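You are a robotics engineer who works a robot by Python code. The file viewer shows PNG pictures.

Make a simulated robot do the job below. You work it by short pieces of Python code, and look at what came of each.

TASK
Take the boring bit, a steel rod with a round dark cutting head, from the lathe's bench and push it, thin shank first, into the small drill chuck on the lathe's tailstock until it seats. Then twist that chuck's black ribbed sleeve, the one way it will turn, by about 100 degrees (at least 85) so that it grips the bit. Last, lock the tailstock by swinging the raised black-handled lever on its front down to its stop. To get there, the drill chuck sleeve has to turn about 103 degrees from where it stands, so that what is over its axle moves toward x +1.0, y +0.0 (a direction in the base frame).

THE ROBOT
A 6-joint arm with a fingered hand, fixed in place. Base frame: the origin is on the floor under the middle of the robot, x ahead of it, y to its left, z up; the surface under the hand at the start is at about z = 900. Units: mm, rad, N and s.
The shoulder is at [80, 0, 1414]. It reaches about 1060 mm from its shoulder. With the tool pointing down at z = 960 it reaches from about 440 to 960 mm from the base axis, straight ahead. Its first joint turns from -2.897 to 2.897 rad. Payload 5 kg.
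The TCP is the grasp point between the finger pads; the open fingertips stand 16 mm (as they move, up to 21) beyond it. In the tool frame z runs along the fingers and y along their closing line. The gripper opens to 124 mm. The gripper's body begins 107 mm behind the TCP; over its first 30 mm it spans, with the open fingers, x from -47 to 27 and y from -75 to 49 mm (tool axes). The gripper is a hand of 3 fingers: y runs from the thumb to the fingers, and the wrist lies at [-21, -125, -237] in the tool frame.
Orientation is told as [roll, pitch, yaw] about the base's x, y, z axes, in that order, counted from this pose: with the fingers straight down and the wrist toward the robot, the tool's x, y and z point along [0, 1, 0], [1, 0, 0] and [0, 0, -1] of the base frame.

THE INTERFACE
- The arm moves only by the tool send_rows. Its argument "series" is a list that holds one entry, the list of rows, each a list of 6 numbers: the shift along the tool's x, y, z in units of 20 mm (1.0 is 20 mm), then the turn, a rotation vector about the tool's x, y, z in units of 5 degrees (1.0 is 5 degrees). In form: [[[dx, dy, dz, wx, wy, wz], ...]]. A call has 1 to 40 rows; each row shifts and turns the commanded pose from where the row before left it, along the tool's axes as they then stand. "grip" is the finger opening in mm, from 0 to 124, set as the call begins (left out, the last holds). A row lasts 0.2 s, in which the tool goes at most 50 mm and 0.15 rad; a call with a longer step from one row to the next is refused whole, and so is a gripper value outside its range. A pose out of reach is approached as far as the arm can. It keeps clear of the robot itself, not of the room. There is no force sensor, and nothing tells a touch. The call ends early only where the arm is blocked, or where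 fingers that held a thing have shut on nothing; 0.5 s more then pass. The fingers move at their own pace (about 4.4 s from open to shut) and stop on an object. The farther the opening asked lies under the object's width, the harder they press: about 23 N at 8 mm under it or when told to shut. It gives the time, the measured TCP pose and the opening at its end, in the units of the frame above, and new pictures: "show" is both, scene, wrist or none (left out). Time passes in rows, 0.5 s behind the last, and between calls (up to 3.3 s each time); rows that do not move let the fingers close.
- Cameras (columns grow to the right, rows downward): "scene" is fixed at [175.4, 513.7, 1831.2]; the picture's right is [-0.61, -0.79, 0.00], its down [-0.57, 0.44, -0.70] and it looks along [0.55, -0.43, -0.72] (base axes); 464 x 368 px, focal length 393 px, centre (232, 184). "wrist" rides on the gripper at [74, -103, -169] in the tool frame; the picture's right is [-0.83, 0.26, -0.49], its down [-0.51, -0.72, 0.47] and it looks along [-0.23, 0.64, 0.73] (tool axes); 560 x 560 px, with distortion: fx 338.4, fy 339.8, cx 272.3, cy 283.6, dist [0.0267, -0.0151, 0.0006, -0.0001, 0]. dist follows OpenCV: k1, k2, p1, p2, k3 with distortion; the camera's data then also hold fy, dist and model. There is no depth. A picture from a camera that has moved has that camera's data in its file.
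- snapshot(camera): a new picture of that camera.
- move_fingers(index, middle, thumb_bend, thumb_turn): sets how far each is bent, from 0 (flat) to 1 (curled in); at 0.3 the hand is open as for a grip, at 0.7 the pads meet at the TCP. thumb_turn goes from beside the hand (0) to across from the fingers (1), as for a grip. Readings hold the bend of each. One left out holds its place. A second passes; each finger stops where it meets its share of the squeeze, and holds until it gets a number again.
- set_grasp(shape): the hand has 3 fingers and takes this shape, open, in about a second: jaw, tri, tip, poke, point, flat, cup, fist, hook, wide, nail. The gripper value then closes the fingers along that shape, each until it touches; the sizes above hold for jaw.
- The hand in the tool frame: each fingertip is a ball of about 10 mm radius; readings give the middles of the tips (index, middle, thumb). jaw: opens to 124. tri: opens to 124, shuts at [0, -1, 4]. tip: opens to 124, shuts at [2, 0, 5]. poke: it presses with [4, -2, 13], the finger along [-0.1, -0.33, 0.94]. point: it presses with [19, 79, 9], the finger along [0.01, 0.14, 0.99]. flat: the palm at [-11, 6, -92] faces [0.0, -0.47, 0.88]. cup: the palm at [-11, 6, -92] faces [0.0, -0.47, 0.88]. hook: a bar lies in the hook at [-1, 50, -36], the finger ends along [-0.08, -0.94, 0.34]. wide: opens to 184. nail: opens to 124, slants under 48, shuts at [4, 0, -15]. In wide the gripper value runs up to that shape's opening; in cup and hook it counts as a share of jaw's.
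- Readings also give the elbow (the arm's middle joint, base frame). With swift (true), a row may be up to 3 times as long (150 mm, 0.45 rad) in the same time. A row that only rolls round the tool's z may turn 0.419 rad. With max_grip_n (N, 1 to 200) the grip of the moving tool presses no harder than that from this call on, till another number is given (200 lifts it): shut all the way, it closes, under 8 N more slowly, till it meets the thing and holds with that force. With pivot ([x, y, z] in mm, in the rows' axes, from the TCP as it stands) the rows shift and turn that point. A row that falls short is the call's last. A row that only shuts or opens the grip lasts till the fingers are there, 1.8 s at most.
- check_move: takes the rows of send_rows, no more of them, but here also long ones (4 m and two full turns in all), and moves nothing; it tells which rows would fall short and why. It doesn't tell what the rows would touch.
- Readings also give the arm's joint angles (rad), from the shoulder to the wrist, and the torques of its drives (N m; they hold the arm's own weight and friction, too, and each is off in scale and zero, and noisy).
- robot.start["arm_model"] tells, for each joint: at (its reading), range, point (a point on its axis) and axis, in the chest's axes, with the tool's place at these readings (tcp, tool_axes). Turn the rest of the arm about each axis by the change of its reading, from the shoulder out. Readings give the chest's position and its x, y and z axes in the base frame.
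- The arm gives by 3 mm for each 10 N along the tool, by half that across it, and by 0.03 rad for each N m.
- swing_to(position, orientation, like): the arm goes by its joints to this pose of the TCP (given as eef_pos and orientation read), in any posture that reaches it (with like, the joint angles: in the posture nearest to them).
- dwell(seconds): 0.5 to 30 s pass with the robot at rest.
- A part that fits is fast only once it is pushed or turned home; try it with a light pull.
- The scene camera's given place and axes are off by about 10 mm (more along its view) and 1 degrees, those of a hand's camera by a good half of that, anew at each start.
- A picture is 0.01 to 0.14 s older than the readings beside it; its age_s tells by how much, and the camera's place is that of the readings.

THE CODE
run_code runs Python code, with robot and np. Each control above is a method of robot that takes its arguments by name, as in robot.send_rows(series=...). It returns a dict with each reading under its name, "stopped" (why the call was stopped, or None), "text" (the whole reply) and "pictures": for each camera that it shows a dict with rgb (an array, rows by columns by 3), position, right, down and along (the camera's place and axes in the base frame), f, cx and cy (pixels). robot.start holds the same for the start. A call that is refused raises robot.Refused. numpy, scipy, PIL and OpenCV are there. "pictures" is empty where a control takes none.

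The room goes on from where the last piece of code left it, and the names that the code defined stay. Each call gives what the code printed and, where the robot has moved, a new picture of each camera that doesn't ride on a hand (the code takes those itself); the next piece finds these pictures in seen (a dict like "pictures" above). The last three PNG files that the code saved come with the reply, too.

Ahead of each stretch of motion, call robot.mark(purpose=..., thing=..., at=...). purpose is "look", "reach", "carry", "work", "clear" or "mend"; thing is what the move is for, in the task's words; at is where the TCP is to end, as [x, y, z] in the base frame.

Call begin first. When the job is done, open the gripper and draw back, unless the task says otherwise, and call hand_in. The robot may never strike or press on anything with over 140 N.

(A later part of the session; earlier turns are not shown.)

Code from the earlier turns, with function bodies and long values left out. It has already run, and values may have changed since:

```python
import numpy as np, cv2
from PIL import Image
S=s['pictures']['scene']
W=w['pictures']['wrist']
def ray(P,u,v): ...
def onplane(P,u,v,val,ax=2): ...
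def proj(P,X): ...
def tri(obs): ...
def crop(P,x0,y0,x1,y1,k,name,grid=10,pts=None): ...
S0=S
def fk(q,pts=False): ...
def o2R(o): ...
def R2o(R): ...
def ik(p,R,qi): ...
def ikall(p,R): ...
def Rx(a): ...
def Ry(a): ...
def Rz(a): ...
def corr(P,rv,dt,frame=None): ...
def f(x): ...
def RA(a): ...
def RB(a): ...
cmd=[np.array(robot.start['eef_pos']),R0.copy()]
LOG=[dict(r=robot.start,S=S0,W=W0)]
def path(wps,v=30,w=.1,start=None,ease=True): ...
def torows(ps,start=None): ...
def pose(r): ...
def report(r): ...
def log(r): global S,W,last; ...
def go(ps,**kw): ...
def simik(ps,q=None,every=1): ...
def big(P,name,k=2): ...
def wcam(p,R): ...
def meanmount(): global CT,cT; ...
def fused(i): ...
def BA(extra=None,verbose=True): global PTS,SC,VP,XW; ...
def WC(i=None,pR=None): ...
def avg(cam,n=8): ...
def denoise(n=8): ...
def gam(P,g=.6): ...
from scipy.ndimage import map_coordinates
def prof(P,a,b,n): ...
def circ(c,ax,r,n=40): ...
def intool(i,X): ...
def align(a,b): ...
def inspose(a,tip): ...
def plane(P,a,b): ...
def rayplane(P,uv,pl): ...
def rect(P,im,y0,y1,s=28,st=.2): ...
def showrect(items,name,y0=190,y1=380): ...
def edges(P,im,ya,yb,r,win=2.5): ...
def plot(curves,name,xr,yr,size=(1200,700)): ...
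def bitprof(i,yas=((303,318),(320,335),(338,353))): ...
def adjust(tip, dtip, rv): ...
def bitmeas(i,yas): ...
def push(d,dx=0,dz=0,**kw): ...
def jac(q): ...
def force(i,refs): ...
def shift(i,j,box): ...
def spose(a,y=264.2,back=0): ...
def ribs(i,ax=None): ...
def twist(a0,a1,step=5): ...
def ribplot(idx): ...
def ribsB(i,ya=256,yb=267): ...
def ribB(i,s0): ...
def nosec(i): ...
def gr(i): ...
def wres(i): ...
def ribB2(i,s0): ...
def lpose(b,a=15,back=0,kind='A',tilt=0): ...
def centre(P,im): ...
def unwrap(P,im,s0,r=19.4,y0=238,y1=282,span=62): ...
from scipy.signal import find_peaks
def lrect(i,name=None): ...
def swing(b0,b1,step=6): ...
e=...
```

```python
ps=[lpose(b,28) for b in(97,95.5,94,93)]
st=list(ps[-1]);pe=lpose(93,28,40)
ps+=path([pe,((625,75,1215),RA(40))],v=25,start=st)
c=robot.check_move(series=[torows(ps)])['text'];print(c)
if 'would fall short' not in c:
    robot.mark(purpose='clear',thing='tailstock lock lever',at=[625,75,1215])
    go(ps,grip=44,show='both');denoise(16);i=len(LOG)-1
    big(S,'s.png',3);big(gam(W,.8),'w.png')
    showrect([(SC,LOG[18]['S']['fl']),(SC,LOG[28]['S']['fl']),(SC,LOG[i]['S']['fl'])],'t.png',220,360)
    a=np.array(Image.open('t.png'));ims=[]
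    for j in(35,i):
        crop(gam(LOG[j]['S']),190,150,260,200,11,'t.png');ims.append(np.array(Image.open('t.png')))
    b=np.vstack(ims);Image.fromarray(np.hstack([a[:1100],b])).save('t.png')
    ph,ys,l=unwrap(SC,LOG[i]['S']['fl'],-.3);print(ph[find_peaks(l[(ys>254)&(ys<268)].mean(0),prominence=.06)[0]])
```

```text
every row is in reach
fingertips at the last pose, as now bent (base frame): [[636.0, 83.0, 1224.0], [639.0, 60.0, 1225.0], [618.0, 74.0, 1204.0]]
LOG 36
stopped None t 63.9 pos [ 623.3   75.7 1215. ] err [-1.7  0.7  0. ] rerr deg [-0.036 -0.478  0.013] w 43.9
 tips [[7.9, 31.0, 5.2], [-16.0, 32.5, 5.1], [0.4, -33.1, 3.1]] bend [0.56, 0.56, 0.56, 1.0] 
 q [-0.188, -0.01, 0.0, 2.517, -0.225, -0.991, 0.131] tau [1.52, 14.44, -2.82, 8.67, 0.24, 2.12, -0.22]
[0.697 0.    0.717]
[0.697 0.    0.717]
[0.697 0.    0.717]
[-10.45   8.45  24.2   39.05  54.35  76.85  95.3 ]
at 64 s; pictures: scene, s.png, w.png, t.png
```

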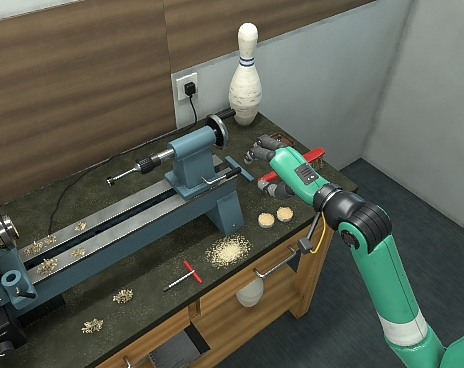

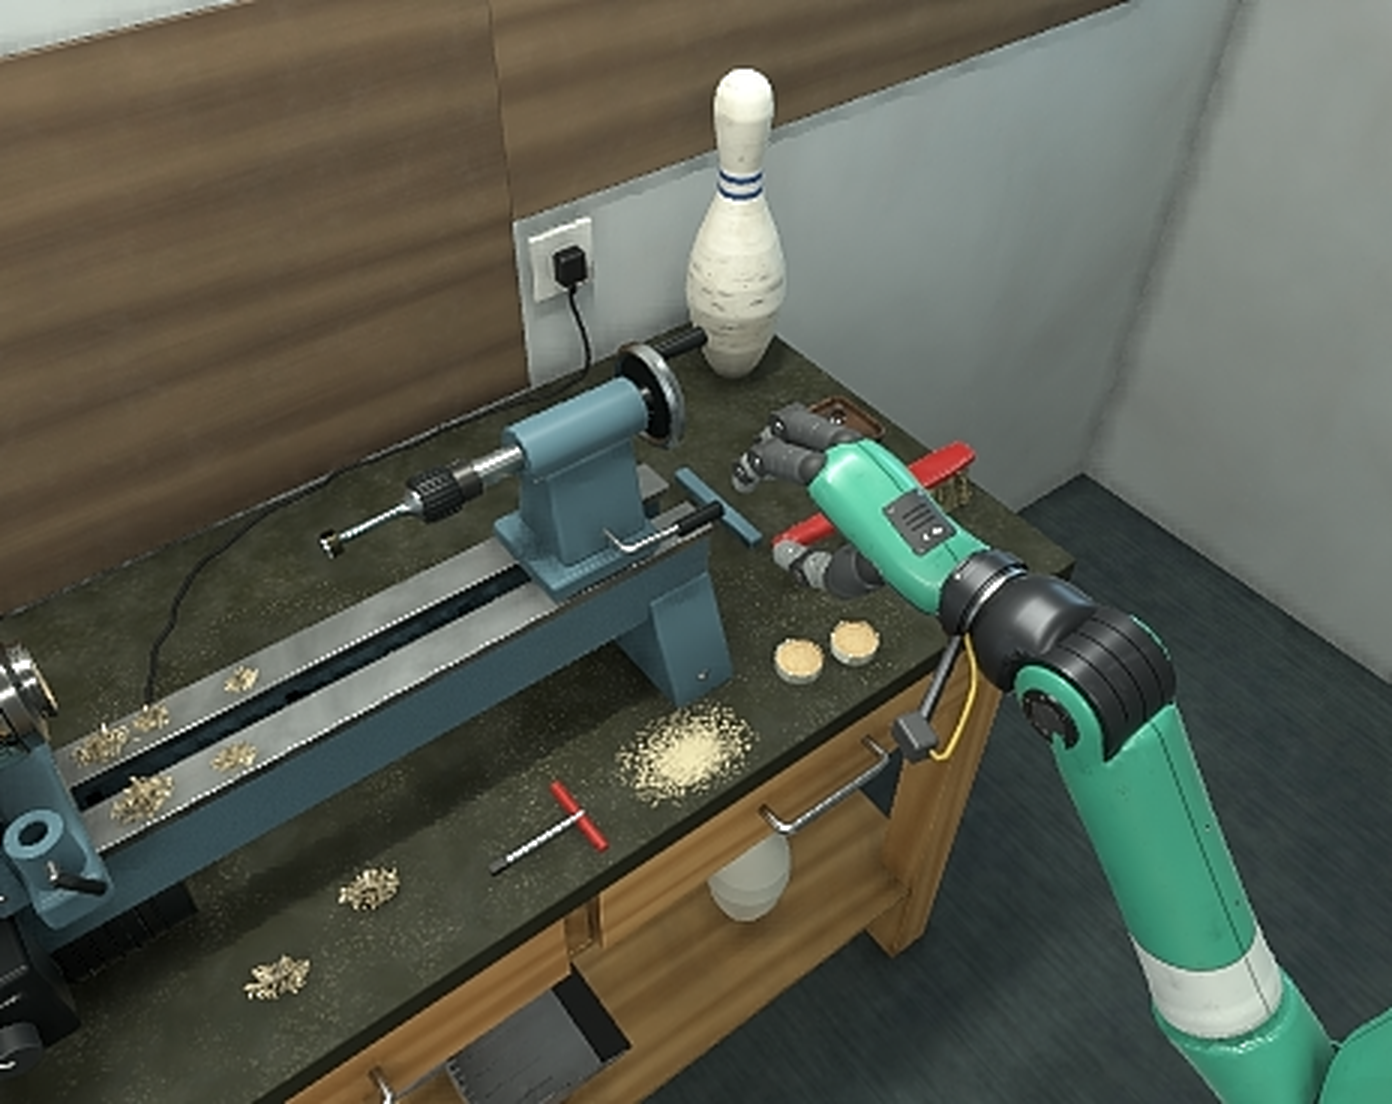

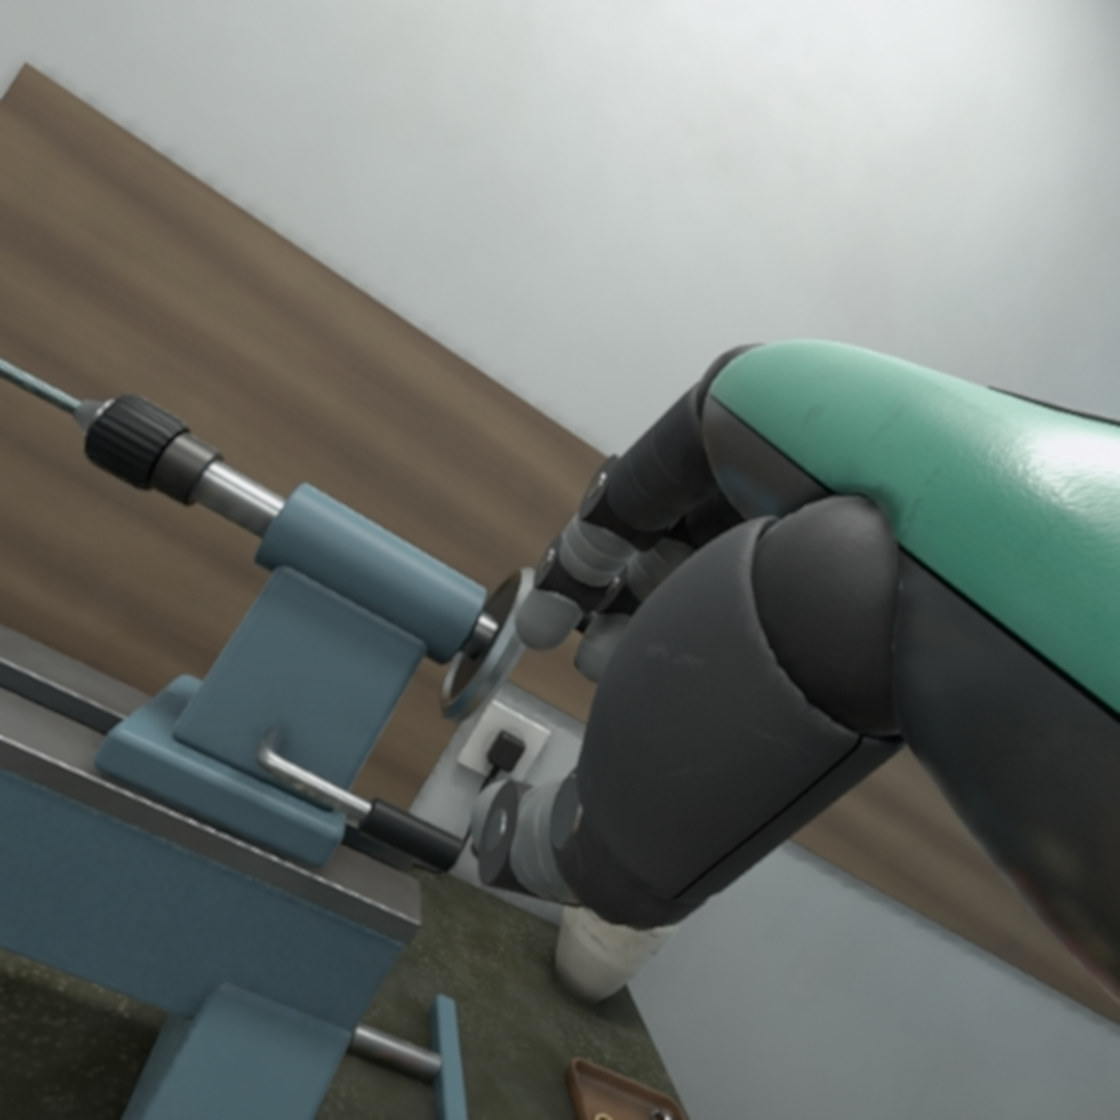

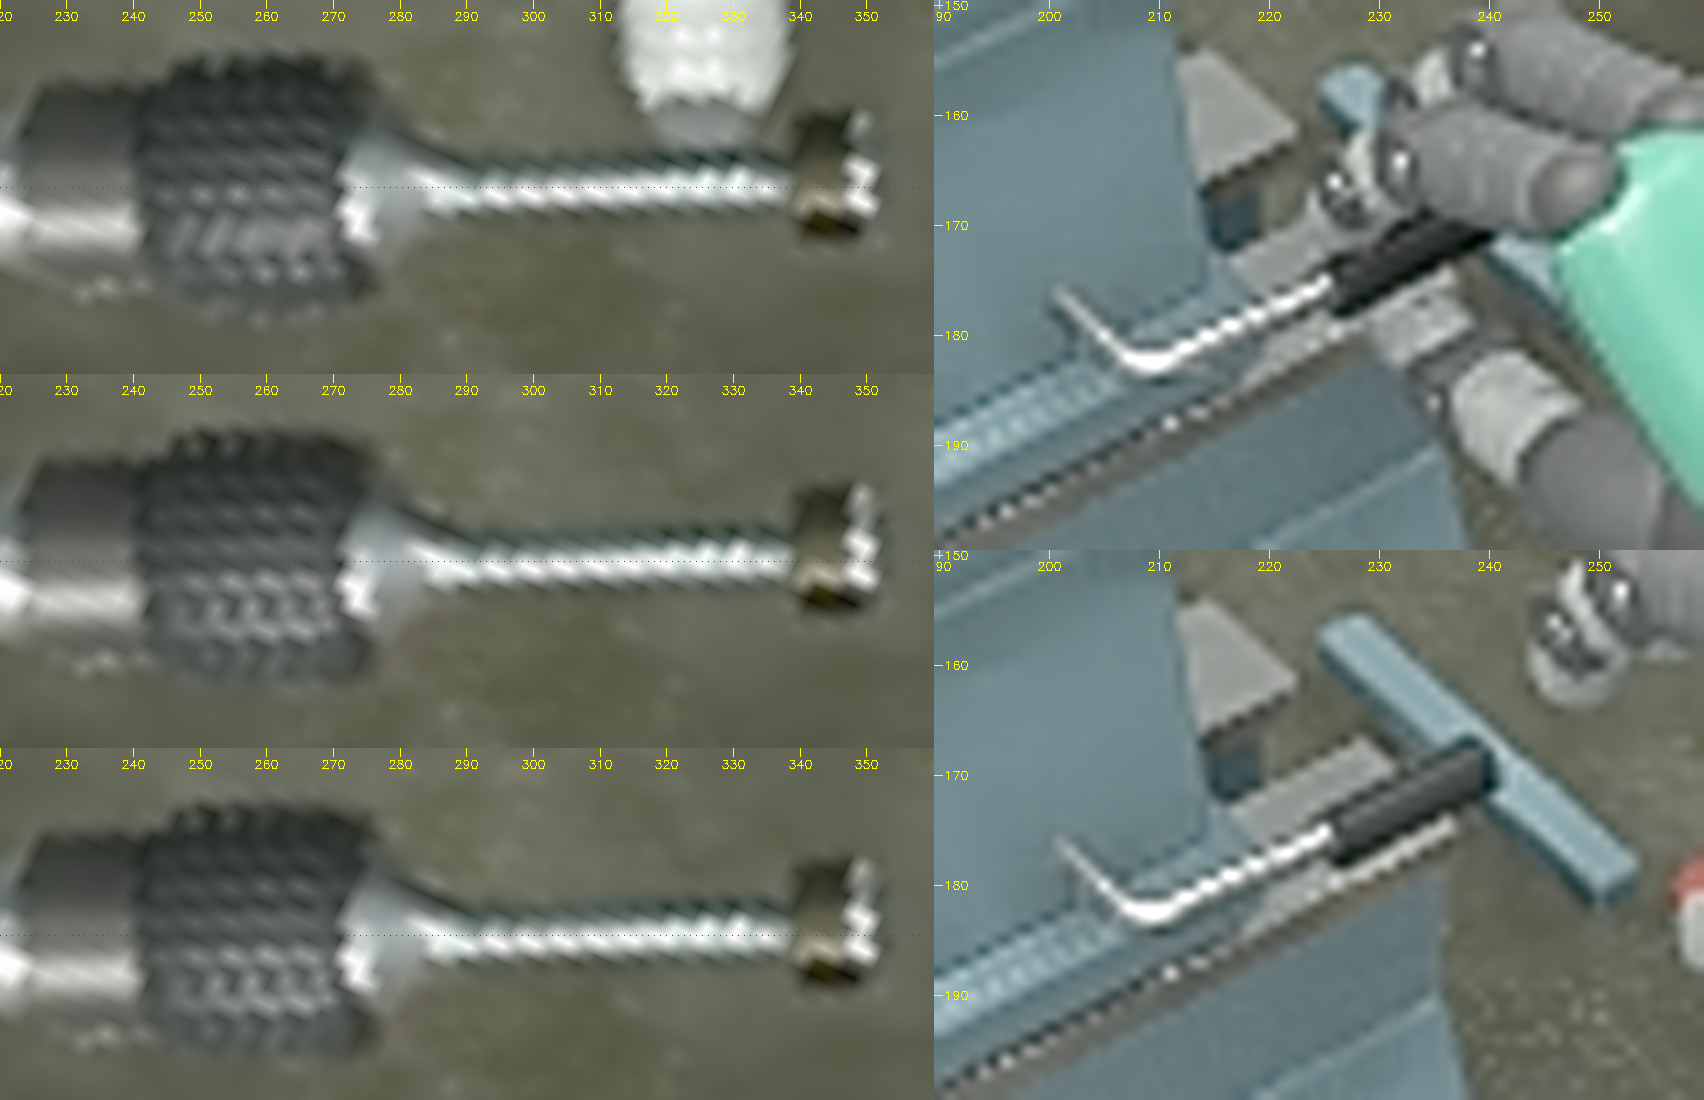

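```python
d=np.abs(LOG[36]['S']['fl']-S0['rgb']).mean(2)
Image.fromarray(np.clip(d*4,0,255).astype(np.uint8)).resize((928,736)).save('b.png')
ims=[]
for P in(S0,LOG[36]['S']):
    crop(P,75,275,145,340,9,'t0.png');ims.append(np.array(Image.open('t0.png')))
Image.fromarray(np.hstack(ims)).save('t0.png');Image.fromarray(lrect(36)).save('a.png')
```

```text
at 64 s; pictures: b.png, t0.png, a.png
```

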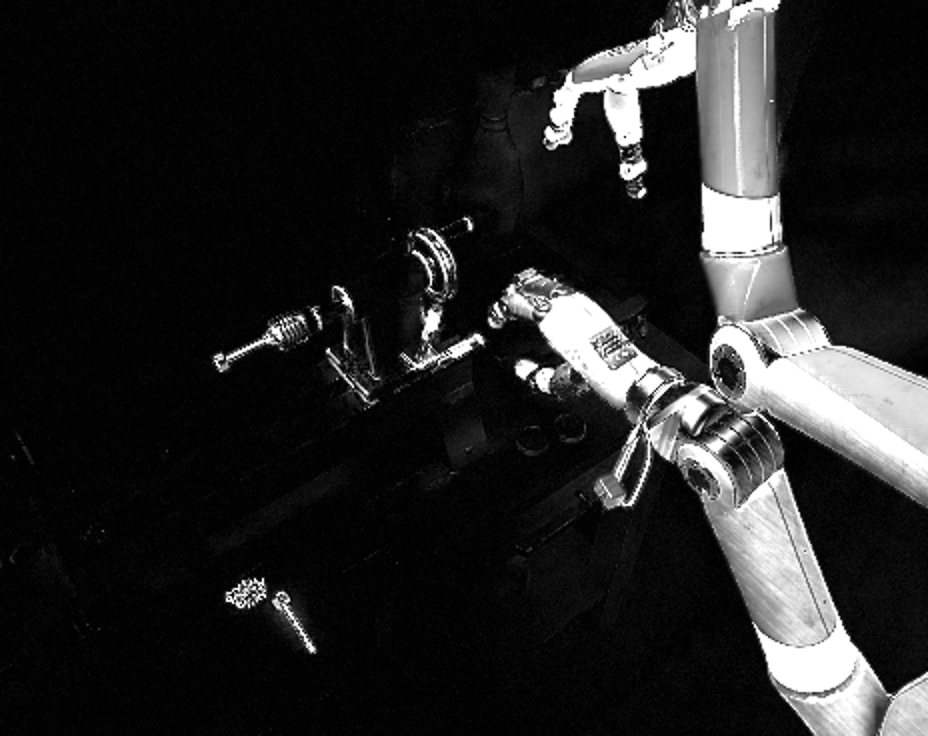

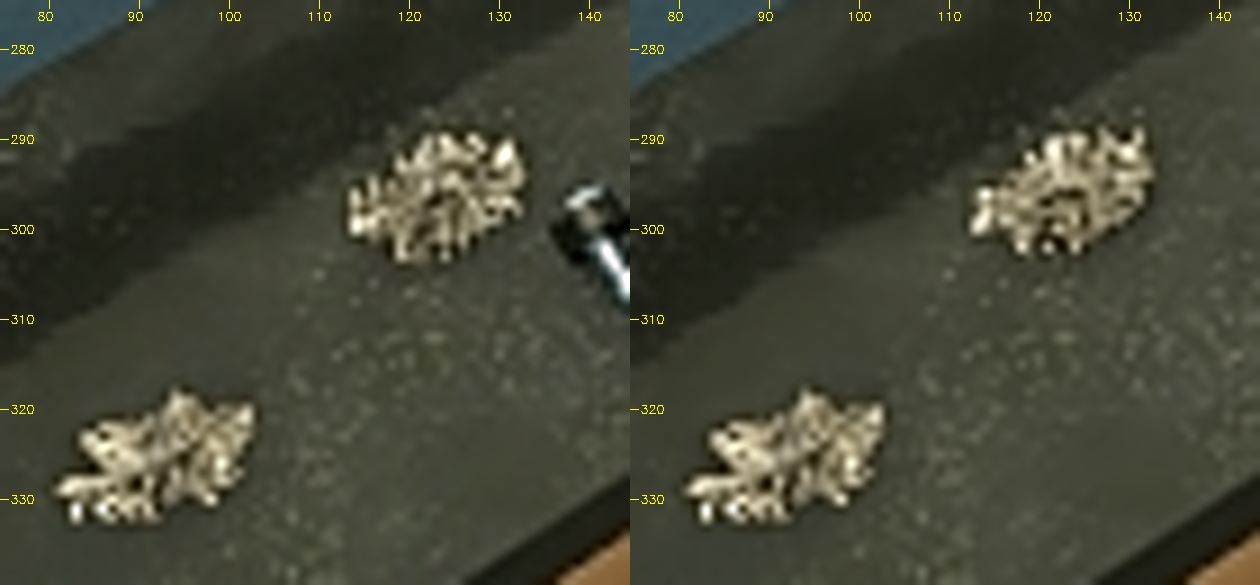

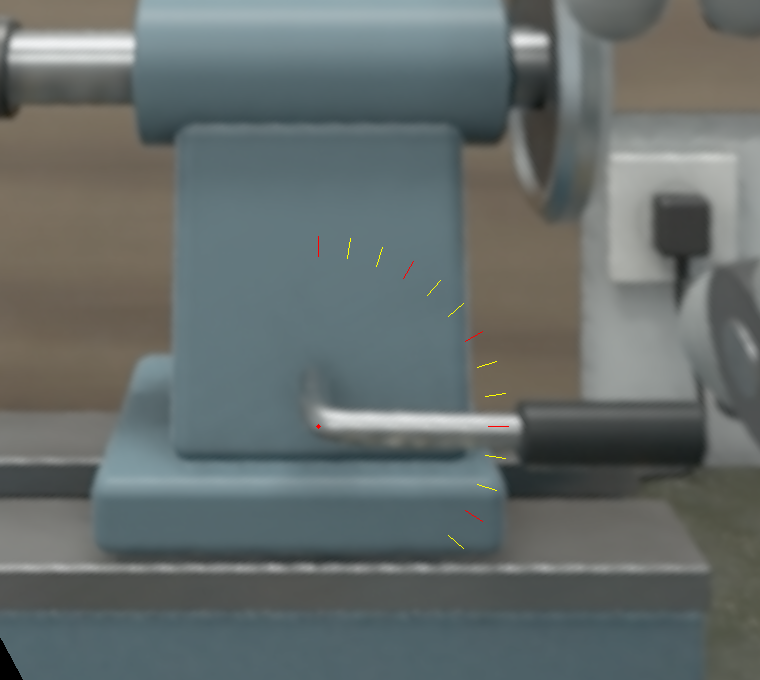

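Request:
hand_in()

```text
Handed in.
```

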